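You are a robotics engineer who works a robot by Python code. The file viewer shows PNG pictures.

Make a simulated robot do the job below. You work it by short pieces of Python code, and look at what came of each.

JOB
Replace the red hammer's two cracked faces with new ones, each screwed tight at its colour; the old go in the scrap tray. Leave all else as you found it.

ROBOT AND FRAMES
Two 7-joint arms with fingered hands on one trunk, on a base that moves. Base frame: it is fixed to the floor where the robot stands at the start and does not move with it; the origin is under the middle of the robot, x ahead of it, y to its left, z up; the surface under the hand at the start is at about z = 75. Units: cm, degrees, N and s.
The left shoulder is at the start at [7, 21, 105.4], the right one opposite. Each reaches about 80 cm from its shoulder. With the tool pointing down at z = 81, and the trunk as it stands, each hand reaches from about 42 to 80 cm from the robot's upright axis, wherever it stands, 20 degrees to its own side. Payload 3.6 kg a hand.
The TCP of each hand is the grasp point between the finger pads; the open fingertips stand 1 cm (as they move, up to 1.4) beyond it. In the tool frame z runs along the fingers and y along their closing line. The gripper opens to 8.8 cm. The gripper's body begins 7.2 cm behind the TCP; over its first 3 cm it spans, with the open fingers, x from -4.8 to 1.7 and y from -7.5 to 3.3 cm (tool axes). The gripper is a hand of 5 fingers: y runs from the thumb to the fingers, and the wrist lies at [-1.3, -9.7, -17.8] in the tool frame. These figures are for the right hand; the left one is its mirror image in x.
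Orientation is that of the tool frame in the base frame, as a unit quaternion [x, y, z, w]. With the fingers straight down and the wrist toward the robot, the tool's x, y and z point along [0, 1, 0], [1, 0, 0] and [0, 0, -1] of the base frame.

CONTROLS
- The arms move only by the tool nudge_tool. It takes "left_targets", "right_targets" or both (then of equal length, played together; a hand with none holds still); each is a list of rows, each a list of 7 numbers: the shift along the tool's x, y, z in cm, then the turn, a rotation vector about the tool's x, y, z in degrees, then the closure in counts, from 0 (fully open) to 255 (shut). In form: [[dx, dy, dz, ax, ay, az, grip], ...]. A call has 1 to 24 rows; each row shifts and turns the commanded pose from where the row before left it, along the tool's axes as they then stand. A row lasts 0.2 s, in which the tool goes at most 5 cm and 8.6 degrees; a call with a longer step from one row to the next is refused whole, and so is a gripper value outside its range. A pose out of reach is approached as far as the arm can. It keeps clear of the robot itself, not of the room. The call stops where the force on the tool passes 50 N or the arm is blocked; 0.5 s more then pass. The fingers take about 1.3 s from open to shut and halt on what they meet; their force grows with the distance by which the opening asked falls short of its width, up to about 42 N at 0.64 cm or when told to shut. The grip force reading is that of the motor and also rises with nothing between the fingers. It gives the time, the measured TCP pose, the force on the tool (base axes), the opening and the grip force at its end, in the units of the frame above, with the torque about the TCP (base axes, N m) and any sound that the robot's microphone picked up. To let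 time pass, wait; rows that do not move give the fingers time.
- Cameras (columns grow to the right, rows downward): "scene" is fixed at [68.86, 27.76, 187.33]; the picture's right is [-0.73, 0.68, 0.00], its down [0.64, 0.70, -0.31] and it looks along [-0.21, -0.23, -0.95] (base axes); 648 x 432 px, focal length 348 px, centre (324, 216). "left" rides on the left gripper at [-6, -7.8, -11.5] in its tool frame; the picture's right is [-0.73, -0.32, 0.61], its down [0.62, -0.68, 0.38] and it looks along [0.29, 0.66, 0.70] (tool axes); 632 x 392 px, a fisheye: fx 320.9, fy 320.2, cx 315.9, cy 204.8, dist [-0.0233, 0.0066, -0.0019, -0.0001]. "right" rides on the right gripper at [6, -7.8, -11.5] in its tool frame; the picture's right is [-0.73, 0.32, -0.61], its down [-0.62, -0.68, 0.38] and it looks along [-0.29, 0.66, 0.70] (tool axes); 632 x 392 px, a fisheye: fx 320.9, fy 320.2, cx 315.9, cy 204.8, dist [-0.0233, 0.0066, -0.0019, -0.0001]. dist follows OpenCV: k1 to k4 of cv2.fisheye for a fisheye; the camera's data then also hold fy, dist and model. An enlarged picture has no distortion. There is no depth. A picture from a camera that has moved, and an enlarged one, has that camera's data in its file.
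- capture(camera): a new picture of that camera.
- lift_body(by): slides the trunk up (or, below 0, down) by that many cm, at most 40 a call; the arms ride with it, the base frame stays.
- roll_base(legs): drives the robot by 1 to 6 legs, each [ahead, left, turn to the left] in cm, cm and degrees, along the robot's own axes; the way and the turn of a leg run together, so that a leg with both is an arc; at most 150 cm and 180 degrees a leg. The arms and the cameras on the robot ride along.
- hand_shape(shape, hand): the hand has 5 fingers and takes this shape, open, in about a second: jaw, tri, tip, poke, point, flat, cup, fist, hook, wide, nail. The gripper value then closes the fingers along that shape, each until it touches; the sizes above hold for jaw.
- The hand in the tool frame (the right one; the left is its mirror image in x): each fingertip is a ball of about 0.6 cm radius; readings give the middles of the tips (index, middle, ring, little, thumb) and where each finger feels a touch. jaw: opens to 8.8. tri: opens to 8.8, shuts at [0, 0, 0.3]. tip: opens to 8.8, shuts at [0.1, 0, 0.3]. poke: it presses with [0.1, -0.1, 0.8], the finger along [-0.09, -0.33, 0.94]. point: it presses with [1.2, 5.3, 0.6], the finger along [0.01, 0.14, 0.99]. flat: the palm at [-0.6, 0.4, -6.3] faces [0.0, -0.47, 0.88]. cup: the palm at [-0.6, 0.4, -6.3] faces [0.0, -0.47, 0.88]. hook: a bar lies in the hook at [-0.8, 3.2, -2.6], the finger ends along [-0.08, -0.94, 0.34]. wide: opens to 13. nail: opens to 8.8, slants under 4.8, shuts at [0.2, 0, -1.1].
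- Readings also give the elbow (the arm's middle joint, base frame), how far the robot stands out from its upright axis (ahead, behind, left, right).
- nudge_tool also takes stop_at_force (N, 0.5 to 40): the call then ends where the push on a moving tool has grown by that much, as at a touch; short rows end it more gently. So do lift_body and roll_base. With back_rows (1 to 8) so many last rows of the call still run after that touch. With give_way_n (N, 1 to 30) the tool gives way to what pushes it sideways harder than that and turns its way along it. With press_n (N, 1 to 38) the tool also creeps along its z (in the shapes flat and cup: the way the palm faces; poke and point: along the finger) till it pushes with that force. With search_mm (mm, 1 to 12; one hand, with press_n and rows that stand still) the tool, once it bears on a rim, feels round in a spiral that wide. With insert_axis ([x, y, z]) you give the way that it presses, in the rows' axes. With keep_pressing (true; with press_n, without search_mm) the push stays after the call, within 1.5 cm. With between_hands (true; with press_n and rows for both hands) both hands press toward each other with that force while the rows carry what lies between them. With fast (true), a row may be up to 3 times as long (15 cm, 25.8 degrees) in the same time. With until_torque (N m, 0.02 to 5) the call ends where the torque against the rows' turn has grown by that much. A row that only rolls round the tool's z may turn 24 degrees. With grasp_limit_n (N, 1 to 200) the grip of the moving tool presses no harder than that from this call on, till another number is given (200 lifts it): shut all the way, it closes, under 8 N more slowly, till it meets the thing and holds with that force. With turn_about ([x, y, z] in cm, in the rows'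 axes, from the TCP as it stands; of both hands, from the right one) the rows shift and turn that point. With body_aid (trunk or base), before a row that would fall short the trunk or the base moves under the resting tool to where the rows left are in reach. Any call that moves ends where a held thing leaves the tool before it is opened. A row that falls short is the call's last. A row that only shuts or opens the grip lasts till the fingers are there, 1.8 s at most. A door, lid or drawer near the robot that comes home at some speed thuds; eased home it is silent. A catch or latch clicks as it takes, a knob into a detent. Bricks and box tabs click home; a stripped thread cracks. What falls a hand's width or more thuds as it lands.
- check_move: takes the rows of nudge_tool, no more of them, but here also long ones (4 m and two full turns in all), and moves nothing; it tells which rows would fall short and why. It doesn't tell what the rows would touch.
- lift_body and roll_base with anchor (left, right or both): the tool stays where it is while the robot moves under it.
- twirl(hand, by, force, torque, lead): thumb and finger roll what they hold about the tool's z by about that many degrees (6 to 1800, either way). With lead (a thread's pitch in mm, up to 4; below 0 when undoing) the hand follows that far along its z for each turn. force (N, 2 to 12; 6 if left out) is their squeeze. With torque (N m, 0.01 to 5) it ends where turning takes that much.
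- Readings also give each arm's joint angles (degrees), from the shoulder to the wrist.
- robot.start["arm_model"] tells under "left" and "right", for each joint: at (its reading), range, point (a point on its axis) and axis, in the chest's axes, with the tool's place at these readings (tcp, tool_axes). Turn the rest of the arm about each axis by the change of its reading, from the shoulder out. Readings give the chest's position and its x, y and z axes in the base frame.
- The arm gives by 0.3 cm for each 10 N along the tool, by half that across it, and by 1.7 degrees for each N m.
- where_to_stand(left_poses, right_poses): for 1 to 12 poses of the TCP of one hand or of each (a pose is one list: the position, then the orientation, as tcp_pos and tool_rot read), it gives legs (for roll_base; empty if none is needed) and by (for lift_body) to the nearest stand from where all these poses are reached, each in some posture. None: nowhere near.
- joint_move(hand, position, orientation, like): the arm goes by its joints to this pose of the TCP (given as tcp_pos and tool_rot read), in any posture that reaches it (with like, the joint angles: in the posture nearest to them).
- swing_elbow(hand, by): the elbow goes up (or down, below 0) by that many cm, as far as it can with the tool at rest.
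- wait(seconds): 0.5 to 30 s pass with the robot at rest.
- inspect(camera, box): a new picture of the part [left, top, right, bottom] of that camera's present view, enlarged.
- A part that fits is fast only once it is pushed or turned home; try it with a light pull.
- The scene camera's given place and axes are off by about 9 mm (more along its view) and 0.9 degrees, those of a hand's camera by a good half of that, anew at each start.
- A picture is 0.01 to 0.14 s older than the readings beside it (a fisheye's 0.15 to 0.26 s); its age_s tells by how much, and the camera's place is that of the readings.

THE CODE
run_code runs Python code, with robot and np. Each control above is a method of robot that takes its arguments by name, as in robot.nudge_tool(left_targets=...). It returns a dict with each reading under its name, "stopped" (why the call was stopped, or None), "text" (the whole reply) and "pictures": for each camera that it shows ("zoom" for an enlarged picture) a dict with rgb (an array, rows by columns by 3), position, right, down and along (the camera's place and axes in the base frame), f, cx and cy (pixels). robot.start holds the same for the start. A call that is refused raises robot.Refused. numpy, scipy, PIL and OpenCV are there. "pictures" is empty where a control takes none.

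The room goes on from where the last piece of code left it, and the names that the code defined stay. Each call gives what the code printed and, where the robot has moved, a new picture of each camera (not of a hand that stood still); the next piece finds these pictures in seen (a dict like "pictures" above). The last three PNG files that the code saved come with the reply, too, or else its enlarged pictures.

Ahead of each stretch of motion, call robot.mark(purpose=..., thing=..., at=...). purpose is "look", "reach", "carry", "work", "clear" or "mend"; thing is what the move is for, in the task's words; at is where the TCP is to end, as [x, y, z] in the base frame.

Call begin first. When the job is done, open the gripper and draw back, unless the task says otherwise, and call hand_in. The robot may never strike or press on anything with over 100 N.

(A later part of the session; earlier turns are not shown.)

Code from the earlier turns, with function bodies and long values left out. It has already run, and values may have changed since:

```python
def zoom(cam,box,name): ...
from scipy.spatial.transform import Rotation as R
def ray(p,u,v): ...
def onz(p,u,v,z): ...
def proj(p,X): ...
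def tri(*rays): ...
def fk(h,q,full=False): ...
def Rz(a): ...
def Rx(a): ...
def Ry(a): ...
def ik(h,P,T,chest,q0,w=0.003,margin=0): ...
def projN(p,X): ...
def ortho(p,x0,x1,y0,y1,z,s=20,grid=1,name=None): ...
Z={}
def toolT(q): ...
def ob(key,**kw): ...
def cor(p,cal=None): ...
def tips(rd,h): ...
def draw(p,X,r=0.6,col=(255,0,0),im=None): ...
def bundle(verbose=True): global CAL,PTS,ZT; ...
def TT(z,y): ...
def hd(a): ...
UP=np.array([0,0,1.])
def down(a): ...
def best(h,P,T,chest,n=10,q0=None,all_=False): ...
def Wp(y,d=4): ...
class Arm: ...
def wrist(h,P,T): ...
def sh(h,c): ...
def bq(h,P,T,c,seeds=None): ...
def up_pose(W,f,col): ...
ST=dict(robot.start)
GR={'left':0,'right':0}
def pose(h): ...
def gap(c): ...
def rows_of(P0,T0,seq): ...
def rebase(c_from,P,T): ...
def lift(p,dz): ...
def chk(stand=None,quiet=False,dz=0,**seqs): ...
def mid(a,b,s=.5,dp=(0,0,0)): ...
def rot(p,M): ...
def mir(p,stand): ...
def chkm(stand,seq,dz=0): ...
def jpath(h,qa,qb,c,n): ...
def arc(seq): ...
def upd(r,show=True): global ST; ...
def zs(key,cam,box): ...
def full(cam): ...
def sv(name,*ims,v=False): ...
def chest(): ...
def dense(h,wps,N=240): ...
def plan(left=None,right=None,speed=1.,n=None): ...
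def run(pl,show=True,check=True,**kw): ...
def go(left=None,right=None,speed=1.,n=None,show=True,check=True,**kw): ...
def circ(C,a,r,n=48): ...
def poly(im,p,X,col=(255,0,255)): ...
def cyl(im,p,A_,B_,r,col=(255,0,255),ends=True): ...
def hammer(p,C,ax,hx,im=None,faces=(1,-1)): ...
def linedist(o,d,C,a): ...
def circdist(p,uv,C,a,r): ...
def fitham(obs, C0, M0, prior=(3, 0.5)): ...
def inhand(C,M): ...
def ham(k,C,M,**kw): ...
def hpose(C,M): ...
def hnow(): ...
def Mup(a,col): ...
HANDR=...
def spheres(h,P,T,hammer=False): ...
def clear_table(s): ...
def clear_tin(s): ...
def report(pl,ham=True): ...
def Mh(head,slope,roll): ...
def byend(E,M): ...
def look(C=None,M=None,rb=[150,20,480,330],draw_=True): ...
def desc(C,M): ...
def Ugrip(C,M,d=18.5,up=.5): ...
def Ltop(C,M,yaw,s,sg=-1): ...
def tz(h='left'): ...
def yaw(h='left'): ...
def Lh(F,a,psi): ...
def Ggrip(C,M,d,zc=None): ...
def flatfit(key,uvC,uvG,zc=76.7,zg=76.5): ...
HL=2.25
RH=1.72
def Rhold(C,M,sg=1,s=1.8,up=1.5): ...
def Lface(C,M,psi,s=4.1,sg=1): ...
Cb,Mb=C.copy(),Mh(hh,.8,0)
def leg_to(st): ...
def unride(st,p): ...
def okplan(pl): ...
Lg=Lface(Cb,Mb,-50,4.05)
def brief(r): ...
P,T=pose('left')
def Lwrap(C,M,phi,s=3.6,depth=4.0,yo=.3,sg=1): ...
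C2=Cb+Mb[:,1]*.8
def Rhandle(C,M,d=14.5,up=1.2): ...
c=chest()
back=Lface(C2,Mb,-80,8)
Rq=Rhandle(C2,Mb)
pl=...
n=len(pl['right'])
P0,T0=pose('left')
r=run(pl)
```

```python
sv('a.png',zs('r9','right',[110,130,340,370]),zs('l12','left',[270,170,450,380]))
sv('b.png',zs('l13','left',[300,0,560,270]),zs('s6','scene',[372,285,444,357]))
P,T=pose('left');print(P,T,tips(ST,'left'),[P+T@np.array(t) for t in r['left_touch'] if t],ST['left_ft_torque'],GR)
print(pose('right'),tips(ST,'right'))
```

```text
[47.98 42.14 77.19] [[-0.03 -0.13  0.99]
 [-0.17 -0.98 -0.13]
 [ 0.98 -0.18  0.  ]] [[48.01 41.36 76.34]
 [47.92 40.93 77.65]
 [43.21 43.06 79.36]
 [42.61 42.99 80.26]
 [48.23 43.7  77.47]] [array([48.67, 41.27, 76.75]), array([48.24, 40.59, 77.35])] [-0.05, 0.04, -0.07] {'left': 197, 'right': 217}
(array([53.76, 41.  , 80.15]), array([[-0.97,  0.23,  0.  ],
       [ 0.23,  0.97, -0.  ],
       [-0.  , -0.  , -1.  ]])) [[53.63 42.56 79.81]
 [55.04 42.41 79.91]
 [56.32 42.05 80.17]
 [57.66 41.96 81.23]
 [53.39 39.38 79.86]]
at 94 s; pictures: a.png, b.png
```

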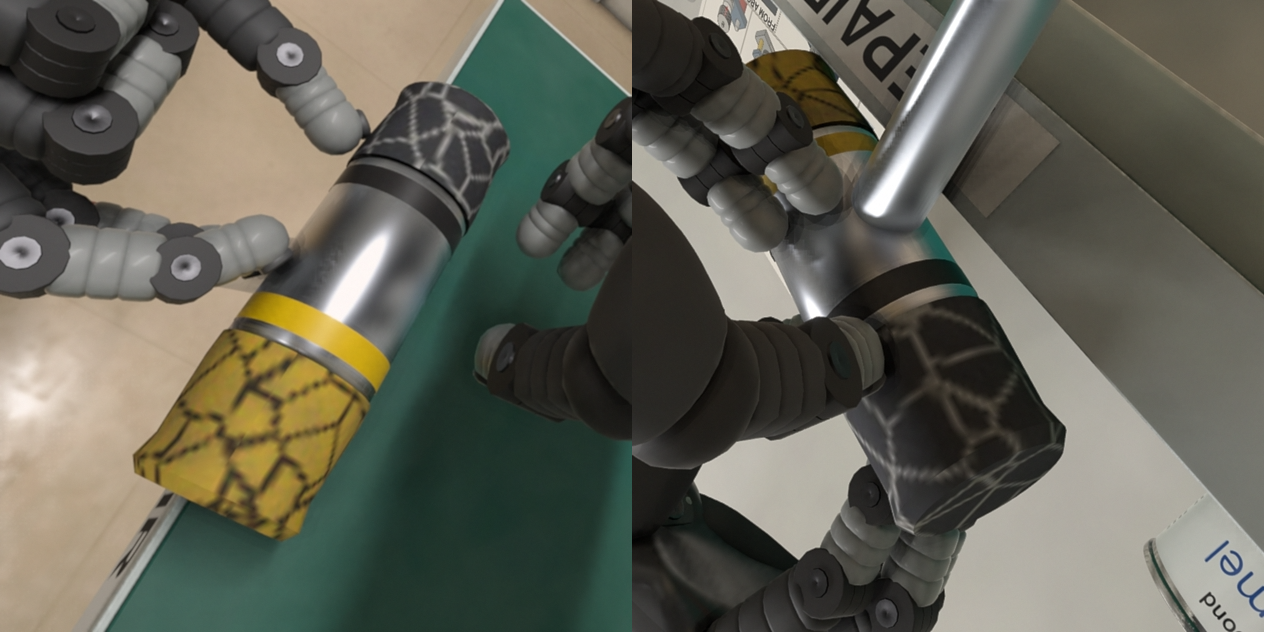

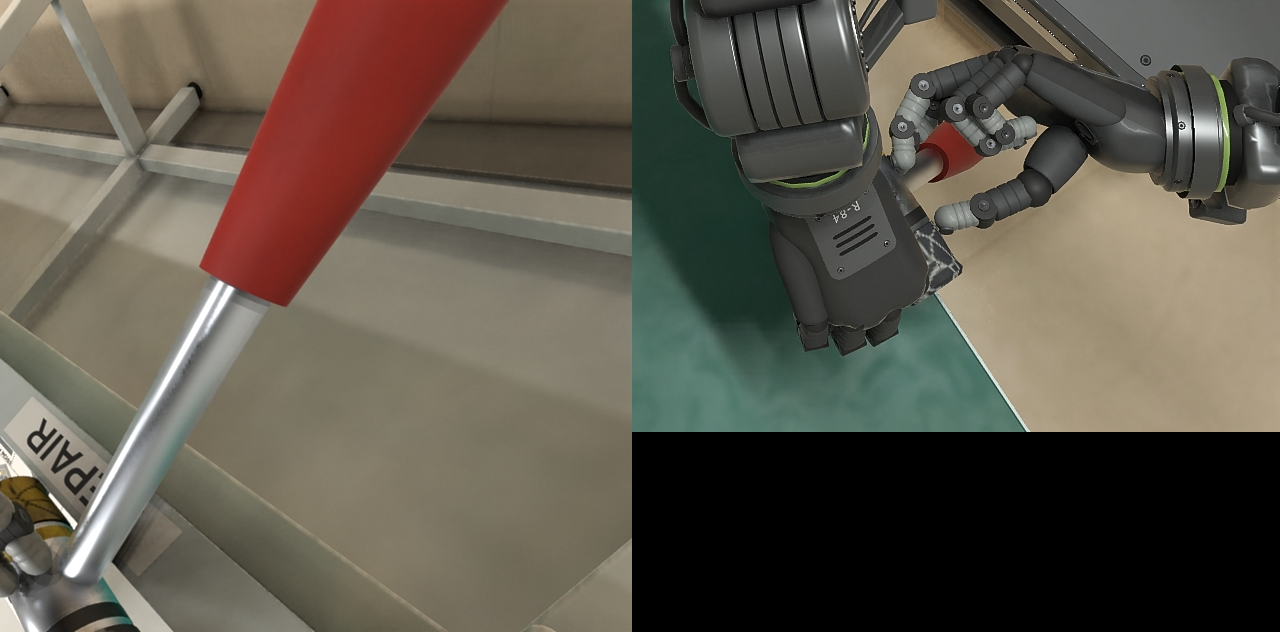

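```python
obs=[('r9','head',[(325,197),(262,285),(440,270),(395,350)]),('r9',('circ',HL,RH),[(362,156),(420,172),(463,215)]),('r9',('circ',-HL,RH),[(240,329),(305,350),(362,396)]),
('l12','head',[(148,268),(168,312),(298,228),(320,255)]),('l12','shaft',[(228,180),(312,20),(300,210),(420,10)]),('l12',('circ',HL,RH),[(250,322),(300,300),(342,297)]),
('l13','shaft',[(210,285),(110,475),(268,310),(150,495)]),('l13',('pt',(-11.4,0,0)),[(243,287)]),('s6',('pt',(-11.4,0,0)),[(297,164)])]
hx=np.array([.35,-.06,.93]);ax=hd(80);M0=np.stack([hx,ax,np.cross(hx,ax)],1);u,s_,vt=np.linalg.svd(M0);M0=u@vt
C,M=fitham(obs,np.array([50.2,41.3,76.7]),M0,prior=(2,.4));print(C,'\n',M)
Ed=np.array([50.3,42,75]);ne=hd(-9.4);te=hd(80.6)
print('u',(C-Ed)@ne,'tilt from vertical',np.degrees(np.arctan2(M[:,0]@ne,M[2,0])),'axis vs edge',np.degrees(np.arctan2(M[:,1]@ne,M[:,1]@te)),'shaft-edge dist',linedist(Ed,te,C,M[:,0]))
sv('a.png',ham('r9',C,M),ham('l12',C,M));sv('b.png',ham('l13',C,M),ham('s6',C,M))
print('edge by R',[(onz(cor(Z['r9']),*uv,75)-Ed)@ne for uv in[(500,5),(455,72),(165,530),(100,625)]])
```

```text
fit rms 0.069 max 0.19
[50.55 40.77 77.44] 
 [[ 0.46  0.13 -0.88]
 [-0.16  0.98  0.07]
 [ 0.87  0.11  0.47]]
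u 0.4445628027128981 tilt from vertical 28.704665419522502 axis vs edge -1.6183443890532738 shaft-edge dist 0.78262563037192
edge by R [np.float64(0.36515066771413757), np.float64(0.2729263273687566), np.float64(0.24816673185385288), np.float64(0.17046846997969853)]
at 94 s; pictures: a.png, b.png
```

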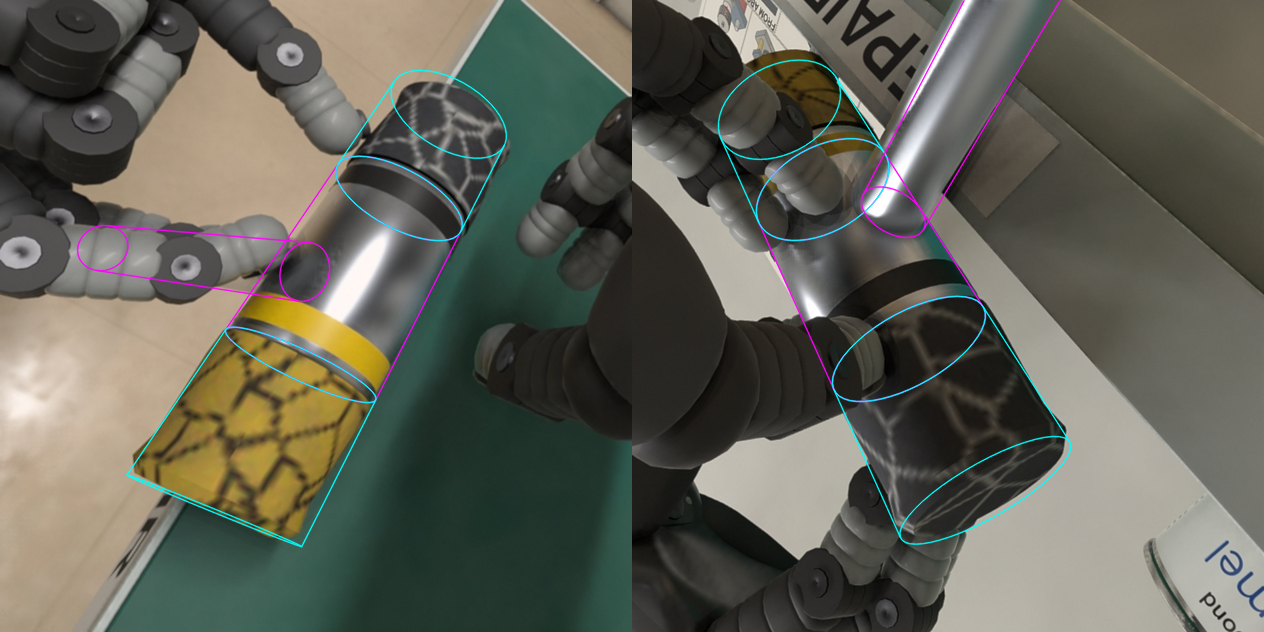

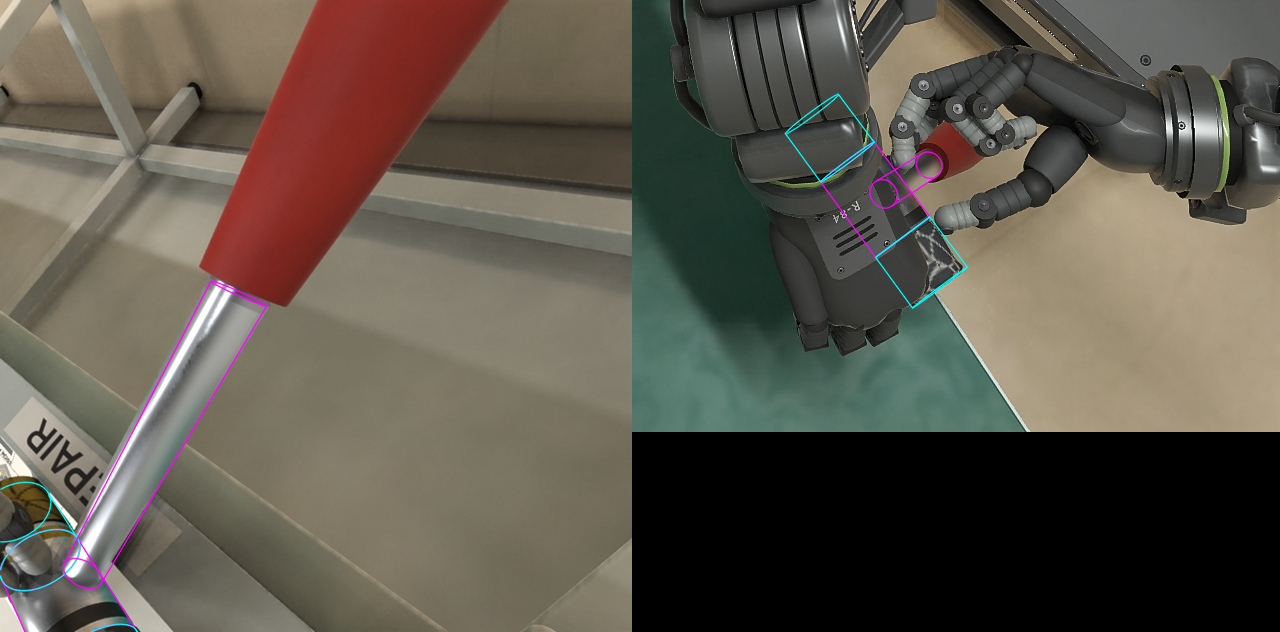

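```python
Ch,Mhg=C.copy(),M.copy()
def Rwrap(C,M,d=15,depth=3.6,yo=.45,skew=8,zdir=None):
    hx=M[:,0];z=M[:,1] if zdir is None else zdir;z=z-hx*(z@hx);z/=np.linalg.norm(z)
    T=np.stack([hx,np.cross(z,hx),z],1)@Rz(-skew)
    return C-hx*d-T@[0,yo,-depth],T
Wf=Rwrap(Ch,Mhg);Wpre=Rwrap(Ch,Mhg,depth=-3.5);print(Wf,Wpre[0])
P0,T0=pose('right')
hs=np.array([[*(Ch+Mhg[:,1]*t),1.8] for t in(-3.9,-2,0,2,3.9)]+[[*(Ch-Mhg[:,0]*t),1.35 if t>11 else .75] for t in(3,5,7,9,12,14,16,18,20,22,24)])
def openspheres(P,T,g):
    s=HANDR.copy();s=np.vstack([s,[[0,-g/2-.6,.3,.8],[0,-g/2-1.3,-2.5,1.1]]]);s[0,1]=g/2+.6;s[1,1]=g/2+.6;s[2:5,1]=g/2+1.2;s[7,1]=-g/2-1.3
    s[:,:3]=P+s[:,:3]@T.T;return s
for via2,via3 in [([49,24,86],[39,29,72]),([47,22,86],[38,27,73])]:
    wps=[(P0+[1.5,-1.5,4.5],T0,gap(3)),(np.array(via2,float),mid((P0,T0),Wpre,.35)[1],gap(5)),(np.array(via3,float),mid((P0,T0),Wpre,.75)[1],gap(6.5)),(*Wpre,gap(6.5))]
    pl=plan(right=wps);report(pl,False)
    print('hammer',np.round([(np.linalg.norm(openspheres(P,T,8.8*(1-g/255))[:,None,:3]-hs[None,:,:3],axis=2)-openspheres(P,T,3)[:,None,3]-hs[None,:,3]).min() for P,T,g in pl['right']],1))
    print('table',np.round([clear_table(openspheres(P,T,8.8*(1-g/255)))[0] for P,T,g in pl['right']],1))
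    print(okplan(pl),chk(None,True,right=[w[:2] for w in wps]+[Wf]))
```

```text
(array([43.74, 46.79, 64.89]), array([[ 0.33,  0.93,  0.13],
       [-0.15, -0.09,  0.98],
       [ 0.93, -0.35,  0.11]])) [42.78 39.8  64.1 ]
rows 19
table [6.2 8.9 9.5 9.7 9.9 9.6 9.3 8.8 7.5 5.2 3.3 1.4 1.5 3.2 3.6 4.2 5.7 7.5 8.5]
tin   [11.7 12.7 15.  17.5 20.1 22.6 24.8 26.1 27.2 28.2 29.5 30.7 31.6 32.  31.5 30.3 28.6 26.6 25.5]
hands [ 6.3  8.2  9.6 11.4 13.2 14.5 15.4 15.4 14.4 13.3 12.3 11.4 11.1 10.8 10.1  9.2  8.7  9.2  9.3]
hammer [ 3.4  6.3  7.1  7.7  8.8 10.1 11.3 11.6 10.9  9.8  8.7  8.2  8.3  8.7  9.   8.1  5.4  3.2  2.6]
table [6.1 8.8 9.2 9.3 9.4 9.4 9.4 9.4 8.  5.7 2.9 0.9 0.9 2.6 2.9 3.8 5.5 7.4 8.4]
every row is in reach every row is in reach
rows 20
table [6.1 8.9 9.4 9.6 9.8 9.7 9.4 9.  8.3 6.7 5.1 3.6 2.5 2.8 4.  4.3 4.6 5.8 7.5 8.5]
tin   [11.7 12.5 15.  17.9 20.9 23.9 26.5 28.4 29.5 30.5 31.4 32.4 33.3 33.8 33.8 33.  31.3 29.1 26.7 25.5]
hands [ 6.3  8.1  9.3 11.3 13.2 14.8 16.2 16.9 16.5 15.7 14.9 14.3 13.6 13.1 12.5 11.3  9.8  8.8  9.2  9.3]
hammer [ 3.3  6.2  6.9  7.5  8.8 10.5 12.1 13.2 13.1 12.5 11.7 11.  10.6 10.4 10.4 10.2  9.2  5.9  3.2  2.6]
table [6.  8.8 9.2 9.3 9.4 9.4 9.4 9.5 8.8 7.2 4.9 2.9 1.3 2.1 3.3 3.5 4.  5.5 7.4 8.4]
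every row is in reach every row is in reach
at 94 s; pictures: scene
```

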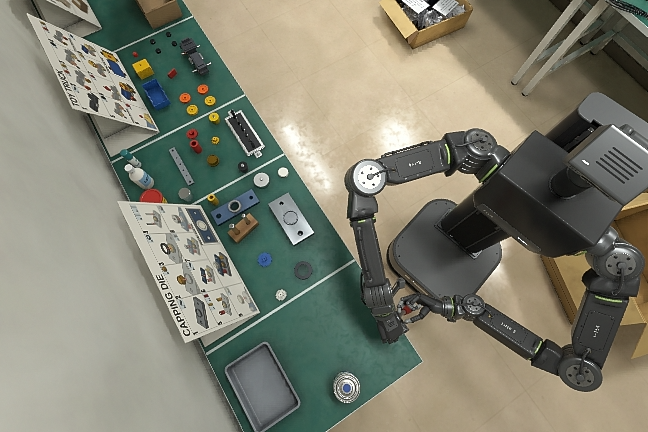

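```python
wps=[(P0+[1.5,-1.5,4.5],T0,gap(3)),(np.array([44.5,23,86.]),mid((P0,T0),Wpre,.35)[1],gap(5)),(np.array([35.5,28,73.]),mid((P0,T0),Wpre,.75)[1],gap(6.5)),(*Wpre,gap(6.5))]
pl=plan(right=wps,speed=.92);report(pl,False)
tb=np.round([clear_table(openspheres(P,T,8.8*(1-g/255)))[0] for P,T,g in pl['right']],1);print(tb)
assert tb.min()>2.5 and len(tb)<=24
robot.mark(purpose='mend',thing='red hammer hanging at the edge',at=Wf[0].tolist())
r=run(pl)
sv('a.png',zs('r9','right',[60,0,400,340]),zs('l13','left',[300,0,560,270]))
sv('b.png',cyl(ham('r9',Ch,Mhg),cor(Z['r9']),Ch-Mhg[:,0]*15,Ch-Mhg[:,0]*20,1.35),ham('l13',Ch,Mhg))
```

```text
rows 21
table [6.  8.8 9.3 9.6 9.8 9.8 9.5 9.2 8.7 7.8 6.9 5.7 4.9 4.7 5.9 6.7 6.7 6.4 6.8 7.8 8.5]
tin   [11.7 12.4 14.9 17.9 20.9 23.8 26.5 28.9 30.3 31.4 32.4 33.4 34.4 35.1 35.5 35.4 34.3 32.2 29.6 26.9 25.5]
hands [ 6.2  8.   8.7 10.2 11.8 13.1 14.4 15.5 15.6 15.1 14.6 14.1 13.7 13.4 12.6 11.9 10.7  9.3  8.6  9.1  9.3]
[5.9 8.7 9.1 9.3 9.4 9.4 9.6 9.7 9.2 8.  6.4 5.2 3.8 4.  5.2 6.1 5.9 5.8 6.4 7.6 8.4]
t 101.7 stopped: None
   left_touch [None, [0.44, 1.55, 0.99], None, None, [-0.34, -2.01, 1.0]]
   right joints allow a turn about the tool's z of [140.0, -60.0]
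  left [48.09 42.15 77.54] F [-8.4, 1.1, 1.0] M [-0.02, -0.04, -0.11] gap 2.19 gf 0.1 q [53, 36, -98, 114, -50, -36, 7]
  right [42.93 39.57 64.07] F [-0.3, -0.1, -0.2] M [-0.02, -0.01, -0.01] gap 6.47 gf 0.1 q [-10, 21, -24, 89, 134, -23, -13]
at 102 s; pictures: scene, right, a.png, b.png
```

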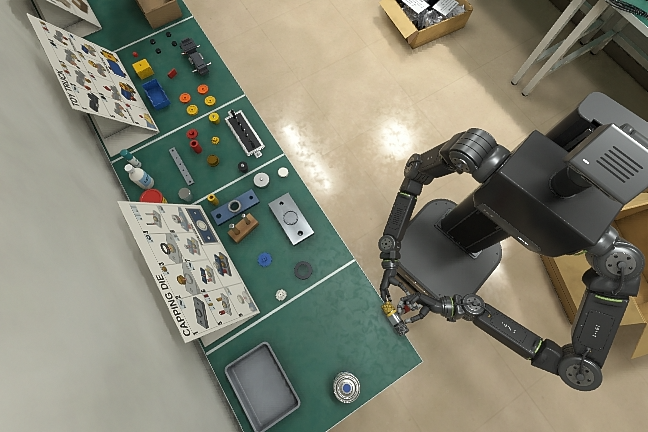

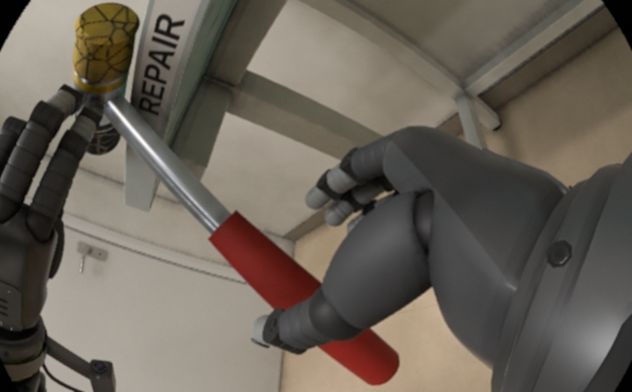

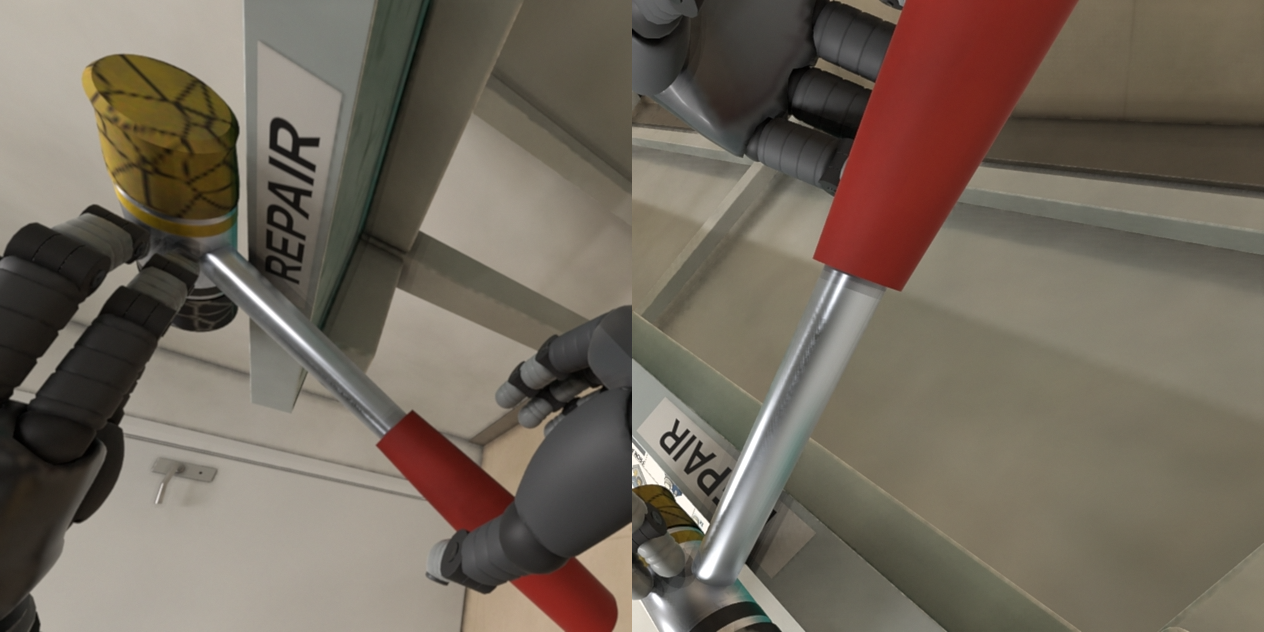

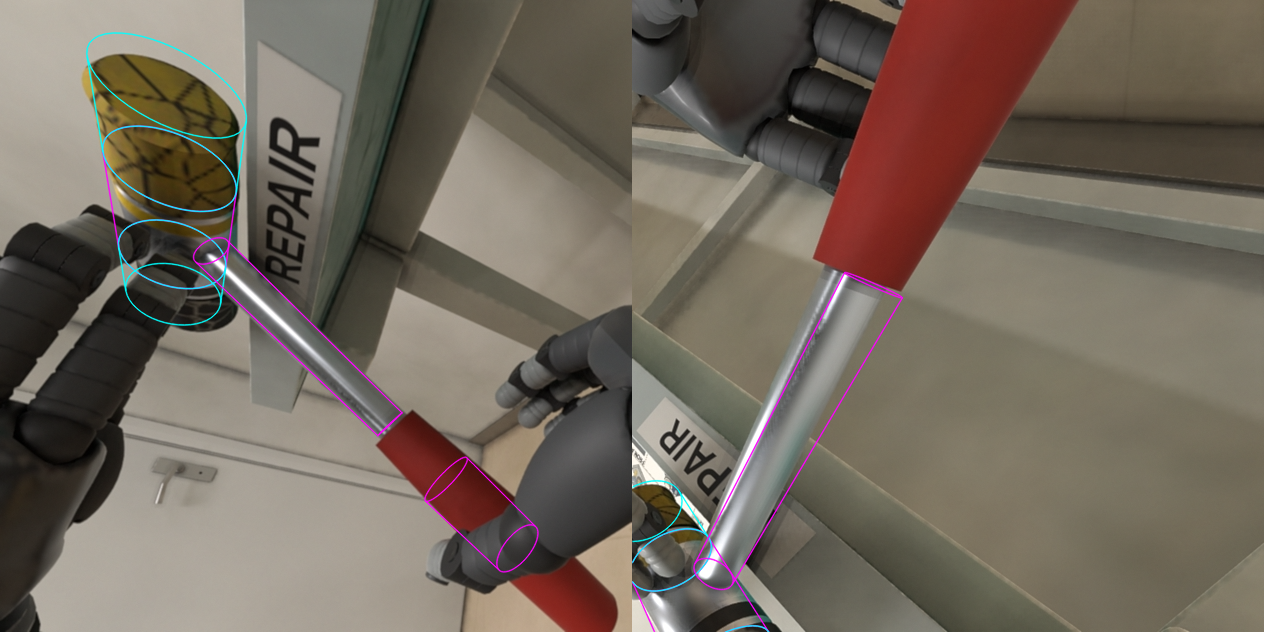

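```python
P0,T0=pose('right');Pf=Wf[0]-Wf[1][:,2]*.45
seq=[(P0+(Pf-P0)*s,Wf[1],gap(g)) for s,g in((.15,6.2),(.45,5.6),(.75,4.8),(.95,3.8),(1,2.6),(1,1.3),(1,0),(1,0))]
r=run({'right':seq},grasp_limit_n=200);print(r['right_fingertips'],r['left_fingertips'])
sv('a.png',zs('r9','right',[40,0,380,340]),zs('l13','left',[270,0,560,370]))
```

```text
t 105.4 stopped: None
   left_mean force [-8.55, 1.13, 1.93]
   left_touch [[-0.28, 1.82, 1.01], [0.39, 1.4, 0.96], None, None, [-0.18, -1.87, 1.03]]
   right_mean force [0.74, 0.08, -0.21]
   right_touch [[0.77, 1.28, -4.18], None, None, None, [0.06, -1.5, -4.19]]
   right joints allow a turn about the tool's z of [140.0, -70.0]
  left [48.08 42.21 77.39] F [-8.1, 0.6, 1.2] M [0.0, 0.0, -0.08] gap 2.1 gf 0.1 q [53, 36, -98, 114, -50, -36, 7]
  right [43.64 46.35 64.76] F [1.4, -0.6, -0.7] M [0.03, 0.1, 0.08] gap 0.02 gf 41.3 q [-6, 14, -30, 87, 129, -16, -11]
[[0.53, -0.01, 0.16], [-0.95, -0.04, 0.1], [-2.36, -0.1, 0.01], [-3.59, 0.02, -0.98], [-0.04, 0.55, -0.29]] [[-0.74, 1.58, 0.39], [0.66, 1.54, 0.32], [2.06, -0.61, -4.6], [2.99, -0.67, -5.17], [0.11, -1.58, 0.25]]
at 105 s; pictures: scene, right, a.png
```

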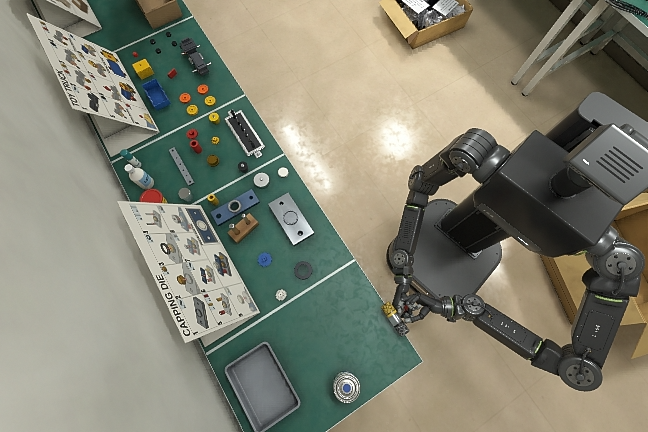

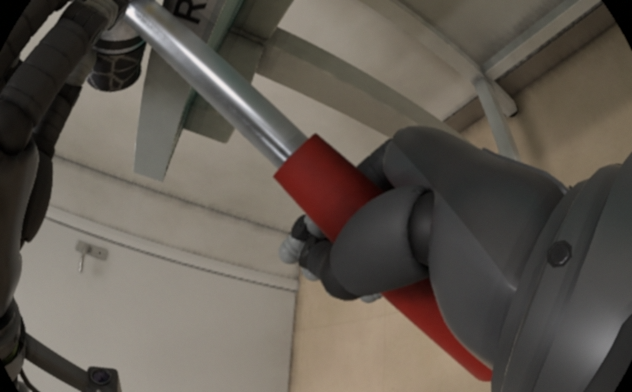

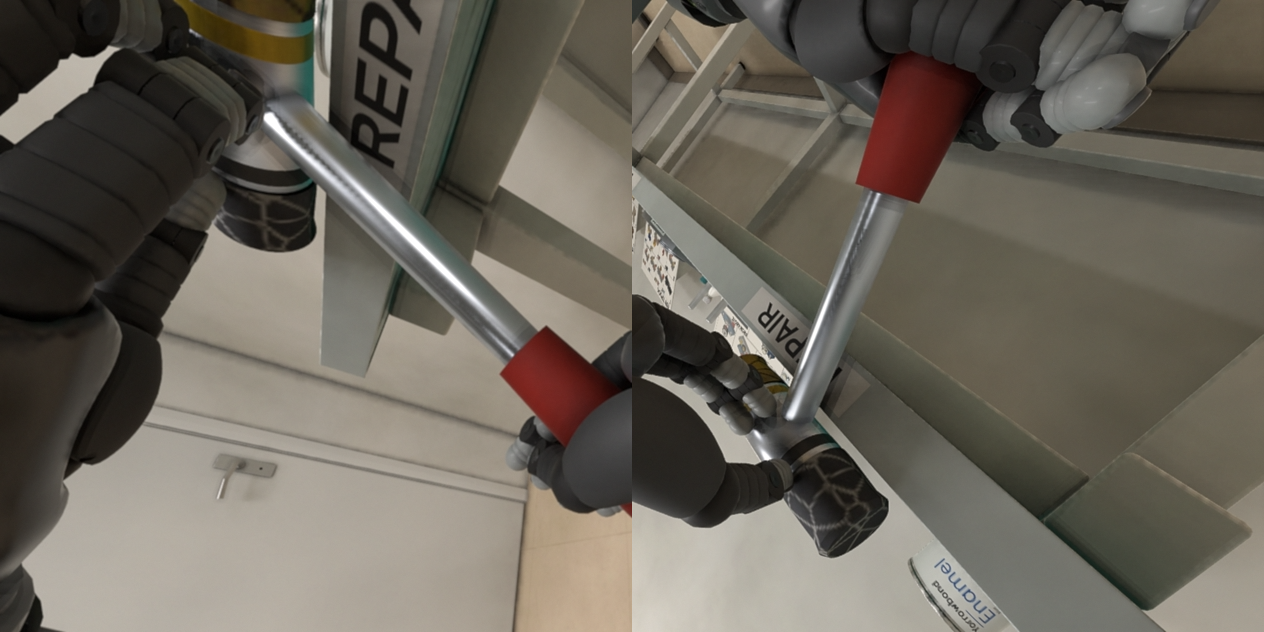

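```python
r=upd(robot.nudge_tool(right_targets=[[0,0,0,0,0,0,gap(3)],[0,0,0,0,0,0,gap(6)]]),False)
r=upd(robot.hand_shape(shape='hook',hand='right'));GR['right']=0;print(r['right_fingertips'],r['left_fingertips'])
sv('a.png',zs('r9','right',[40,0,480,392]),zs('l13','left',[270,0,560,370]))
sv('b.png',zs('r8','right',[80,0,400,300]),zs('l12','left',[360,0,560,200]))
```

```text
t 109.7 stopped: None
   left_touch [None, [0.29, 1.59, 0.92], None, None, None]
   right_touch [[0.89, 2.53, -5.38], None, None, [-4.19, 2.15, -5.89], [4.2, 1.44, -4.11]]
  left [47.68 42.12 77.51] F [-11.3, -1.1, 0.8] M [-0.02, -0.03, -0.18] gap 2.1 gf 0.0 q [53, 36, -98, 114, -50, -36, 7]
  right [43.27 46.67 64.9 ] F [-8.3, 7.6, 5.2] M [-0.94, -1.05, -0.02] gap 4.0 gf 0.2 q [-6, 14, -30, 88, 128, -16, -13]
[[0.69, 2.94, -1.3], [-0.92, 3.25, -0.77], [-2.41, 2.89, -1.17], [-3.91, 2.13, -2.46], [5.28, 2.21, -2.48]] [[-0.86, 1.62, 0.37], [0.75, 1.76, 0.38], [2.06, -0.61, -4.6], [2.99, -0.67, -5.17], [-0.04, -1.71, 0.16]]
at 110 s; pictures: scene, right, a.png, b.png
```

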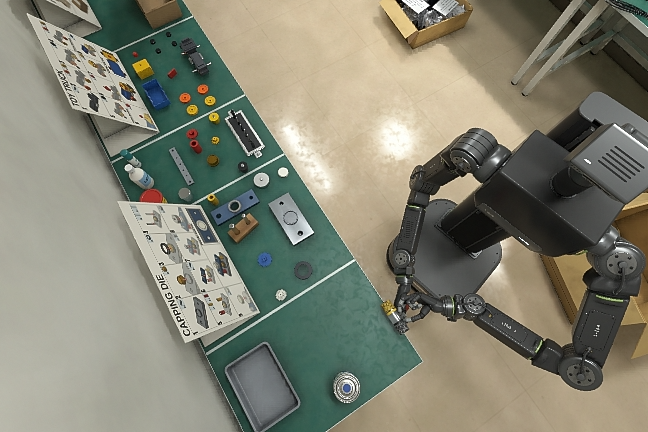

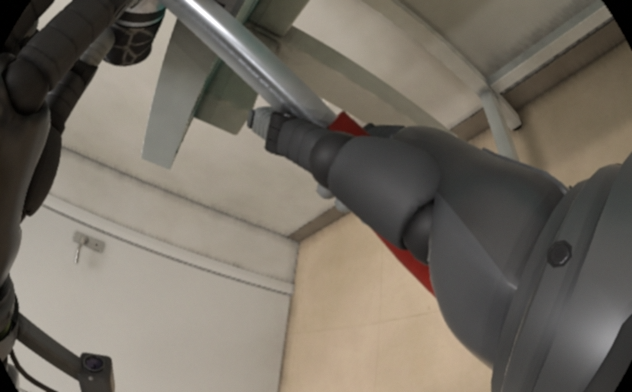

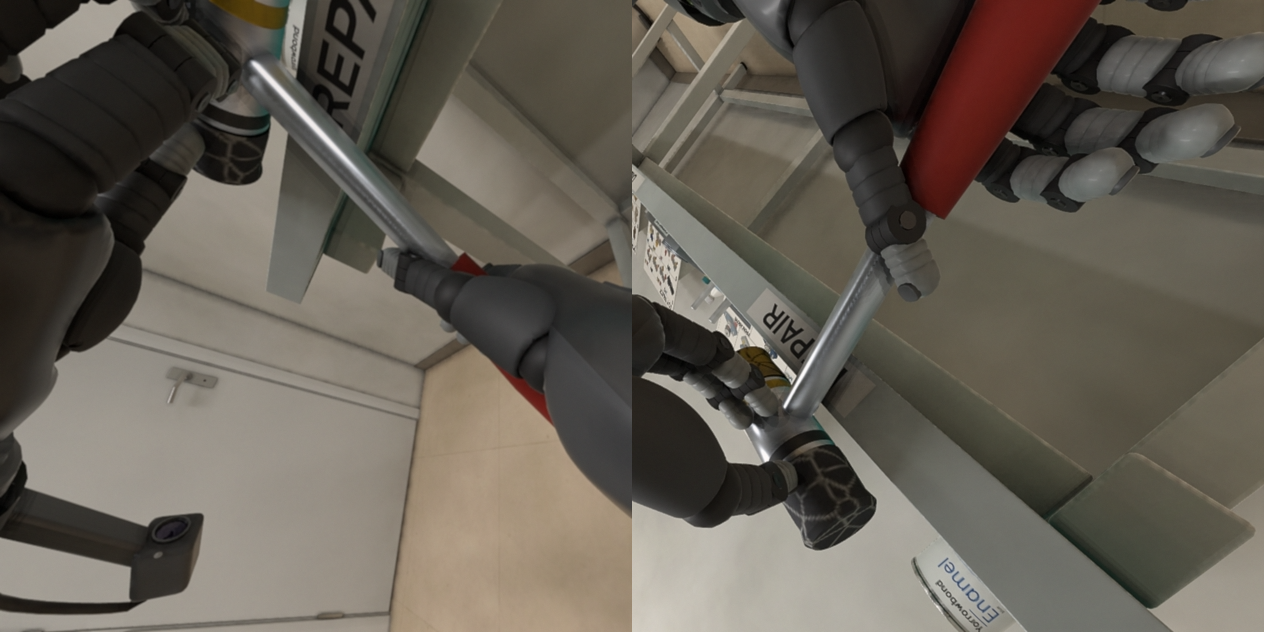

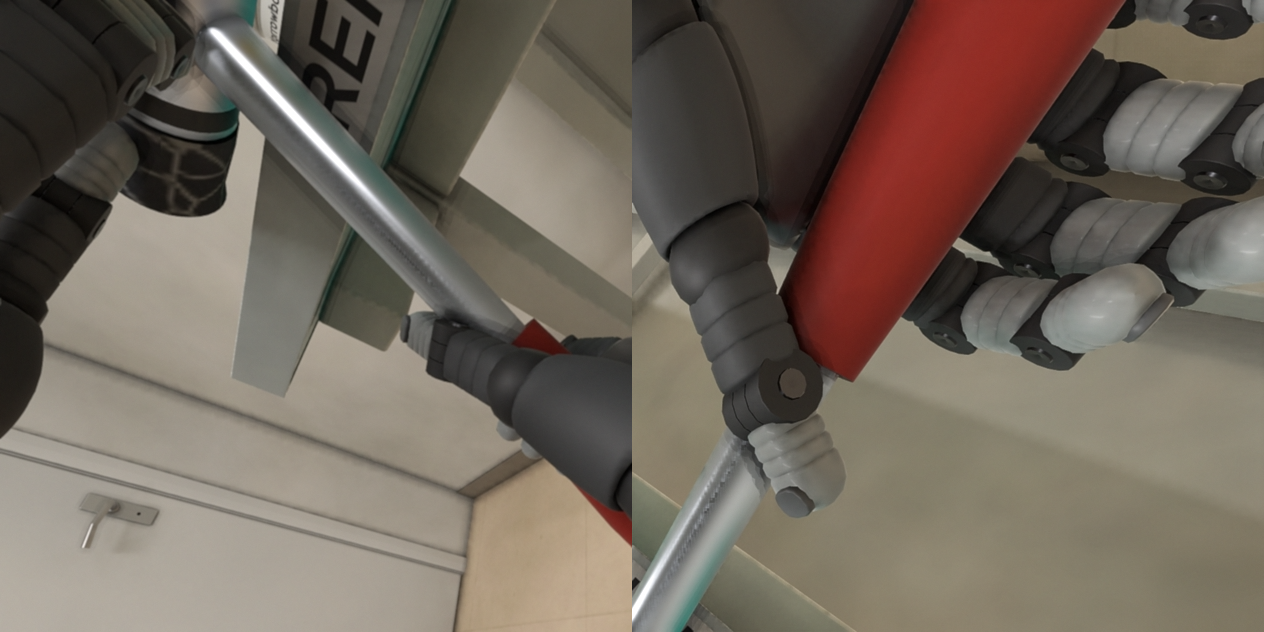

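```python
print(ST['text'] if 'text' in ST else ST)
a=robot.capture(camera='scene'); b=robot.capture(camera='left'); c=robot.capture(camera='right')
from PIL import Image
Image.fromarray(a['pictures']['scene']['rgb']).save('s.png');Image.fromarray(b['pictures']['left']['rgb']).save('l.png');Image.fromarray(c['pictures']['right']['rgb']).save('r.png')
```

```text
time: 109.7
left_tcp_pos: [47.68, 42.12, 77.51]
left_tool_rot: [0.696, -0.111, 0.71, -0.014]
left_force: [-11.3, -1.1, 0.8]
left_ft_torque: [-0.02, -0.03, -0.18]
left_finger_gap: 2.1
left_finger_force: 0.0
left_shape: tri
left_fingertips: [[-0.86, 1.62, 0.37], [0.75, 1.76, 0.38], [2.06, -0.61, -4.6], [2.99, -0.67, -5.17], [-0.04, -1.71, 0.16]]
left_touch: [-, [0.29, 1.59, 0.92], -, -, -]
left_joint angles: [52.6, 36.4, -98.5, 114.0, -49.9, -36.3, 6.8]
left_elbow: [24.73, 80.55, 89.11]
right_tcp_pos: [43.27, 46.67, 64.9]
right_tool_rot: [0.571, 0.361, 0.47, -0.568]
right_force: [-8.3, 7.6, 5.2]
right_ft_torque: [-0.94, -1.05, -0.02]
right_finger_gap: 4.0
right_finger_force: 0.2
right_shape: hook
right_fingertips: [[0.69, 2.94, -1.3], [-0.92, 3.25, -0.77], [-2.41, 2.89, -1.17], [-3.91, 2.13, -2.46], [5.28, 2.21, -2.48]]
right_touch: [[0.89, 2.53, -5.38], -, -, [-4.19, 2.15, -5.89], [4.2, 1.44, -4.11]]
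right_joint angles: [-6.1, 14.1, -29.8, 87.8, 127.7, -15.5, -13.0]
right_elbow: [8.55, 15.07, 75.55]
trunk travel left (down, up): [-59.0, 35.0]
robot x, y, heading: [-0.24, 41.55, 4.8]
stands out: [49.2, 26.7, 43.4, 34.1]
chest position: [-0.09, 41.95, 105.31]
chest axes: [[0.9967, 0.0807, 0.0017], [-0.0807, 0.9967, -0.0013], [-0.0018, 0.0011, 1.0]]
at 110 s; pictures: s.png, l.png, r.png
```

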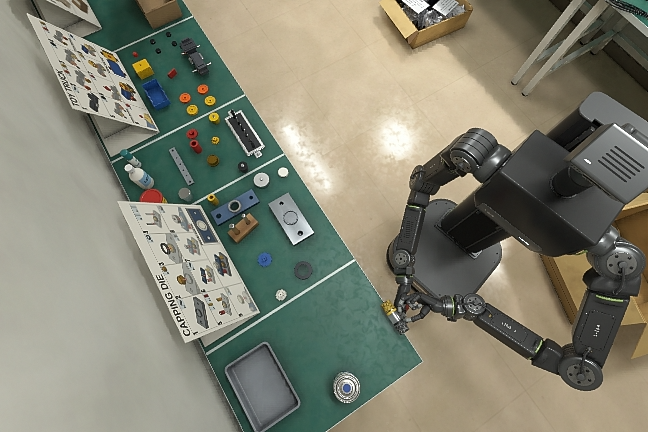

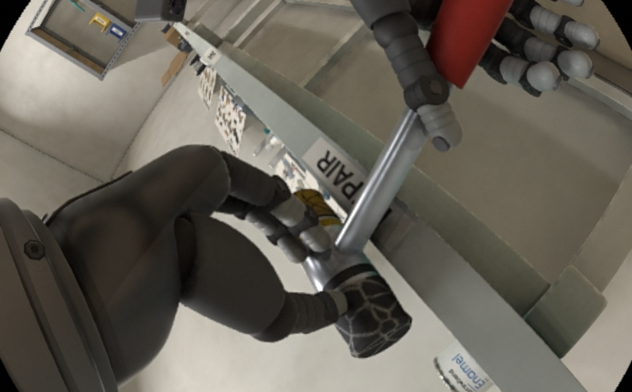

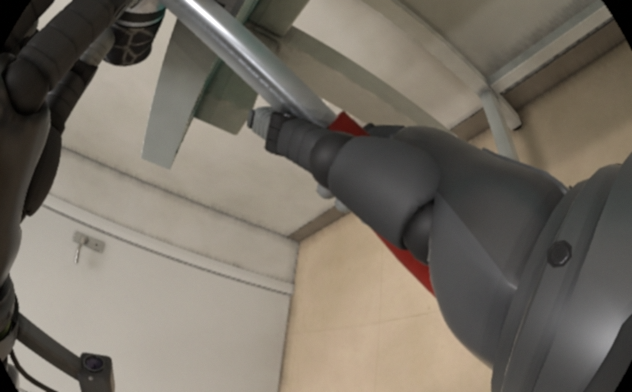

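```python
robot.mark(purpose='mend',thing='red hammer',at=list(map(float,pose('right')[0])))
r=upd(robot.nudge_tool(right_targets=[[0,0,0,0,0,0,255]]+[[0,0,0,0,0,0,255]]*2)); GR['right']=255
print(r['right_fingertips'],r['right_touch'],r['left_touch'])
```

```text
t 111.0 stopped: None
   left_mean force [-9.6, -1.27, 1.2]
   left_touch [[-0.42, 1.84, 1.02], [0.4, 1.33, 0.97], None, None, [-0.3, -1.96, 1.1]]
   right_mean force [-9.45, 8.12, 3.99]
   right_touch [[0.93, 2.61, -5.44], [-1.54, 3.38, -3.98], None, [-4.17, 1.88, -5.89], [4.24, 1.49, -4.11]]
   right joints allow a turn about the tool's z of [140.0, -70.0]
  left [47.73 42.14 77.63] F [-9.6, 0.0, 1.1] M [-0.02, 0.05, -0.03] gap 1.87 gf 0.1 q [53, 36, -99, 114, -50, -36, 7]
  right [43.18 46.81 64.91] F [-9.5, 7.9, 4.4] M [-1.08, -1.21, -0.2] gap 2.65 gf 42.4 q [-6, 14, -30, 88, 128, -16, -14]
[[0.63, 1.76, -2.02], [-0.91, 0.9, -2.77], [-2.28, 0.95, -2.32], [-3.88, 1.45, -2.83], [5.28, 2.36, -2.5]] [[0.93, 2.61, -5.44], [-1.54, 3.38, -3.98], None, [-4.17, 1.88, -5.89], [4.24, 1.49, -4.11]] [[-0.42, 1.84, 1.02], [0.4, 1.33, 0.97], None, None, [-0.3, -1.96, 1.1]]
at 111 s; pictures: scene, right
```

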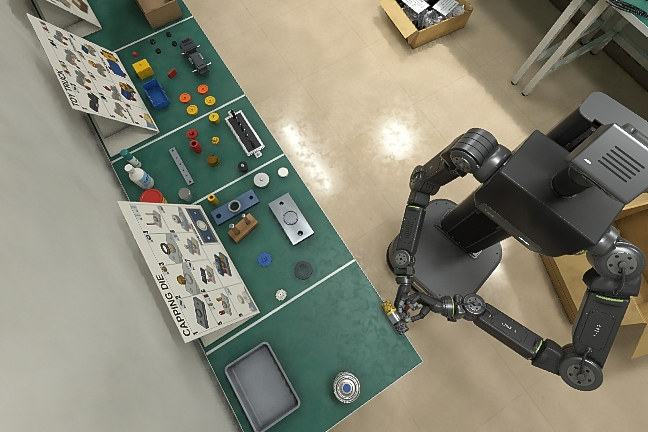

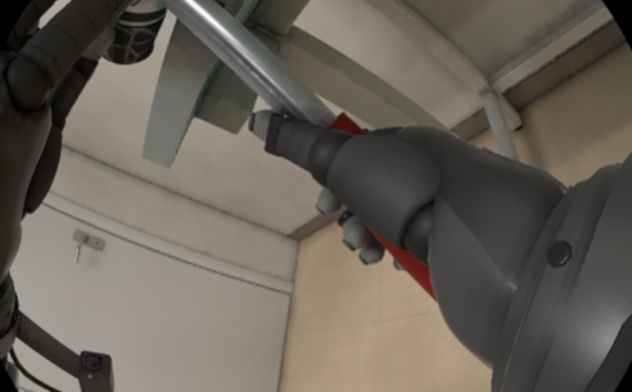

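```python
im1=zs('l10','left',[360,0,632,170]); im2=zs('r8','right',[220,80,500,320]); im3=zs('l11','left',[250,150,470,370])
sv('a.png',im1);sv('b.png',im2);sv('c.png',im3)
P,T=pose('right')
print('Ch',Ch,'Mhg',Mhg)
print(inhand(Ch,Mhg))
```

```text
Ch [50.55 40.77 77.44] Mhg [[ 0.46  0.13 -0.88]
 [-0.16  0.98  0.07]
 [ 0.87  0.11  0.47]]
(array([14.78,  3.69, -3.97]), array([[ 0.98,  0.03,  0.18],
       [ 0.18, -0.  , -0.98],
       [-0.03,  1.  , -0.01]]))
at 111 s; pictures: a.png, b.png, c.png
```

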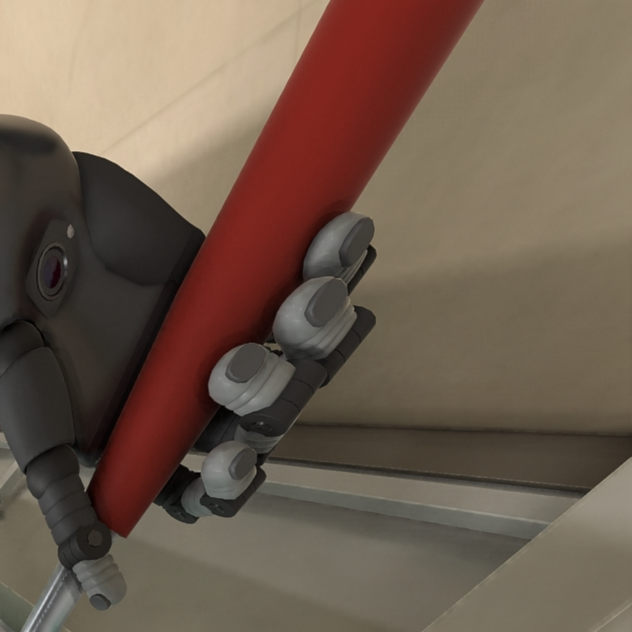

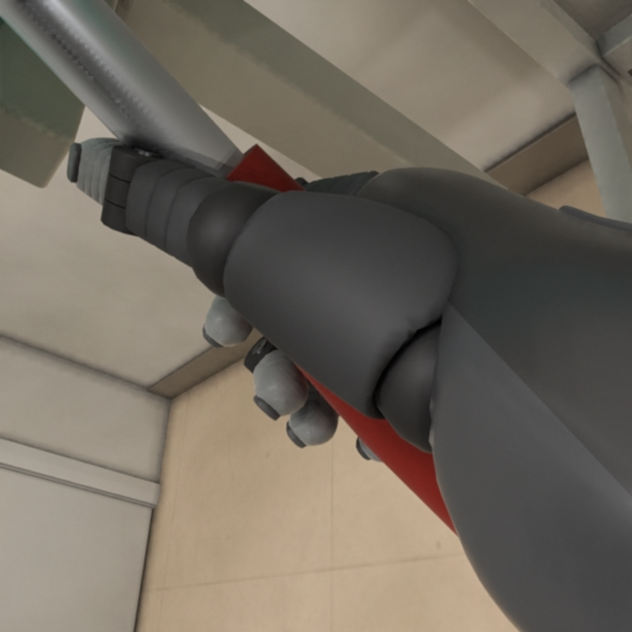

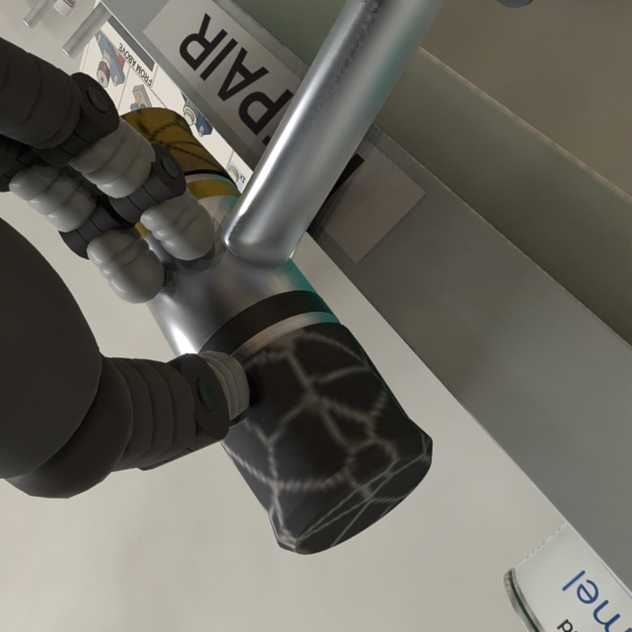

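```python
P,T=pose('right'); d=np.array([1.5,-.3,.3])
robot.mark(purpose='mend',thing='red hammer',at=list(map(float,P+T@d)))
rows=[[*(d/4),0,0,0,255]]*4+[[0,0,0,0,0,0,255]]*2
r=upd(robot.nudge_tool(right_targets=[list(map(float,x)) for x in rows]))
print(r['right_fingertips'],r['right_touch'],r['left_touch'])
im1=zs('l10','left',[360,0,632,170]); im3=zs('l11','left',[250,150,470,370])
sv('a.png',im1,im3)
```

```text
t 112.8 stopped: None
   left_mean force [-2.55, 1.0, 0.93]
   left_touch [[-1.14, 1.71, 0.97], None, None, None, [0.48, -1.77, 0.86]]
   right_mean force [-12.34, 4.1, -2.23]
   right_touch [[0.88, 2.48, -4.97], [-0.73, 2.25, -4.71], [-2.28, 0.01, -4.12], [-3.76, 0.52, -3.71], [4.33, 1.16, -4.38]]
   right joints allow a turn about the tool's z of [150.0, -70.0]
  left [48.26 42.28 77.49] F [-3.3, 0.5, 0.1] M [0.01, -0.02, 0.07] gap 2.13 gf 0.0 q [53, 36, -98, 114, -50, -36, 7]
  right [43.55 46.68 66.44] F [-11.8, 3.4, 0.1] M [-0.25, -1.04, -0.65] gap 1.21 gf 42.0 q [-6, 15, -30, 91, 127, -13, -10]
[[0.53, 0.62, -3.61], [-0.82, -0.15, -3.89], [-2.2, -0.16, -3.8], [-3.8, 0.61, -3.34], [5.66, 2.14, -2.63]] [[0.88, 2.48, -4.97], [-0.73, 2.25, -4.71], [-2.28, 0.01, -4.12], [-3.76, 0.52, -3.71], [4.33, 1.16, -4.38]] [[-1.14, 1.71, 0.97], None, None, None, [0.48, -1.77, 0.86]]
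at 113 s; pictures: scene, right, left, a.png
```

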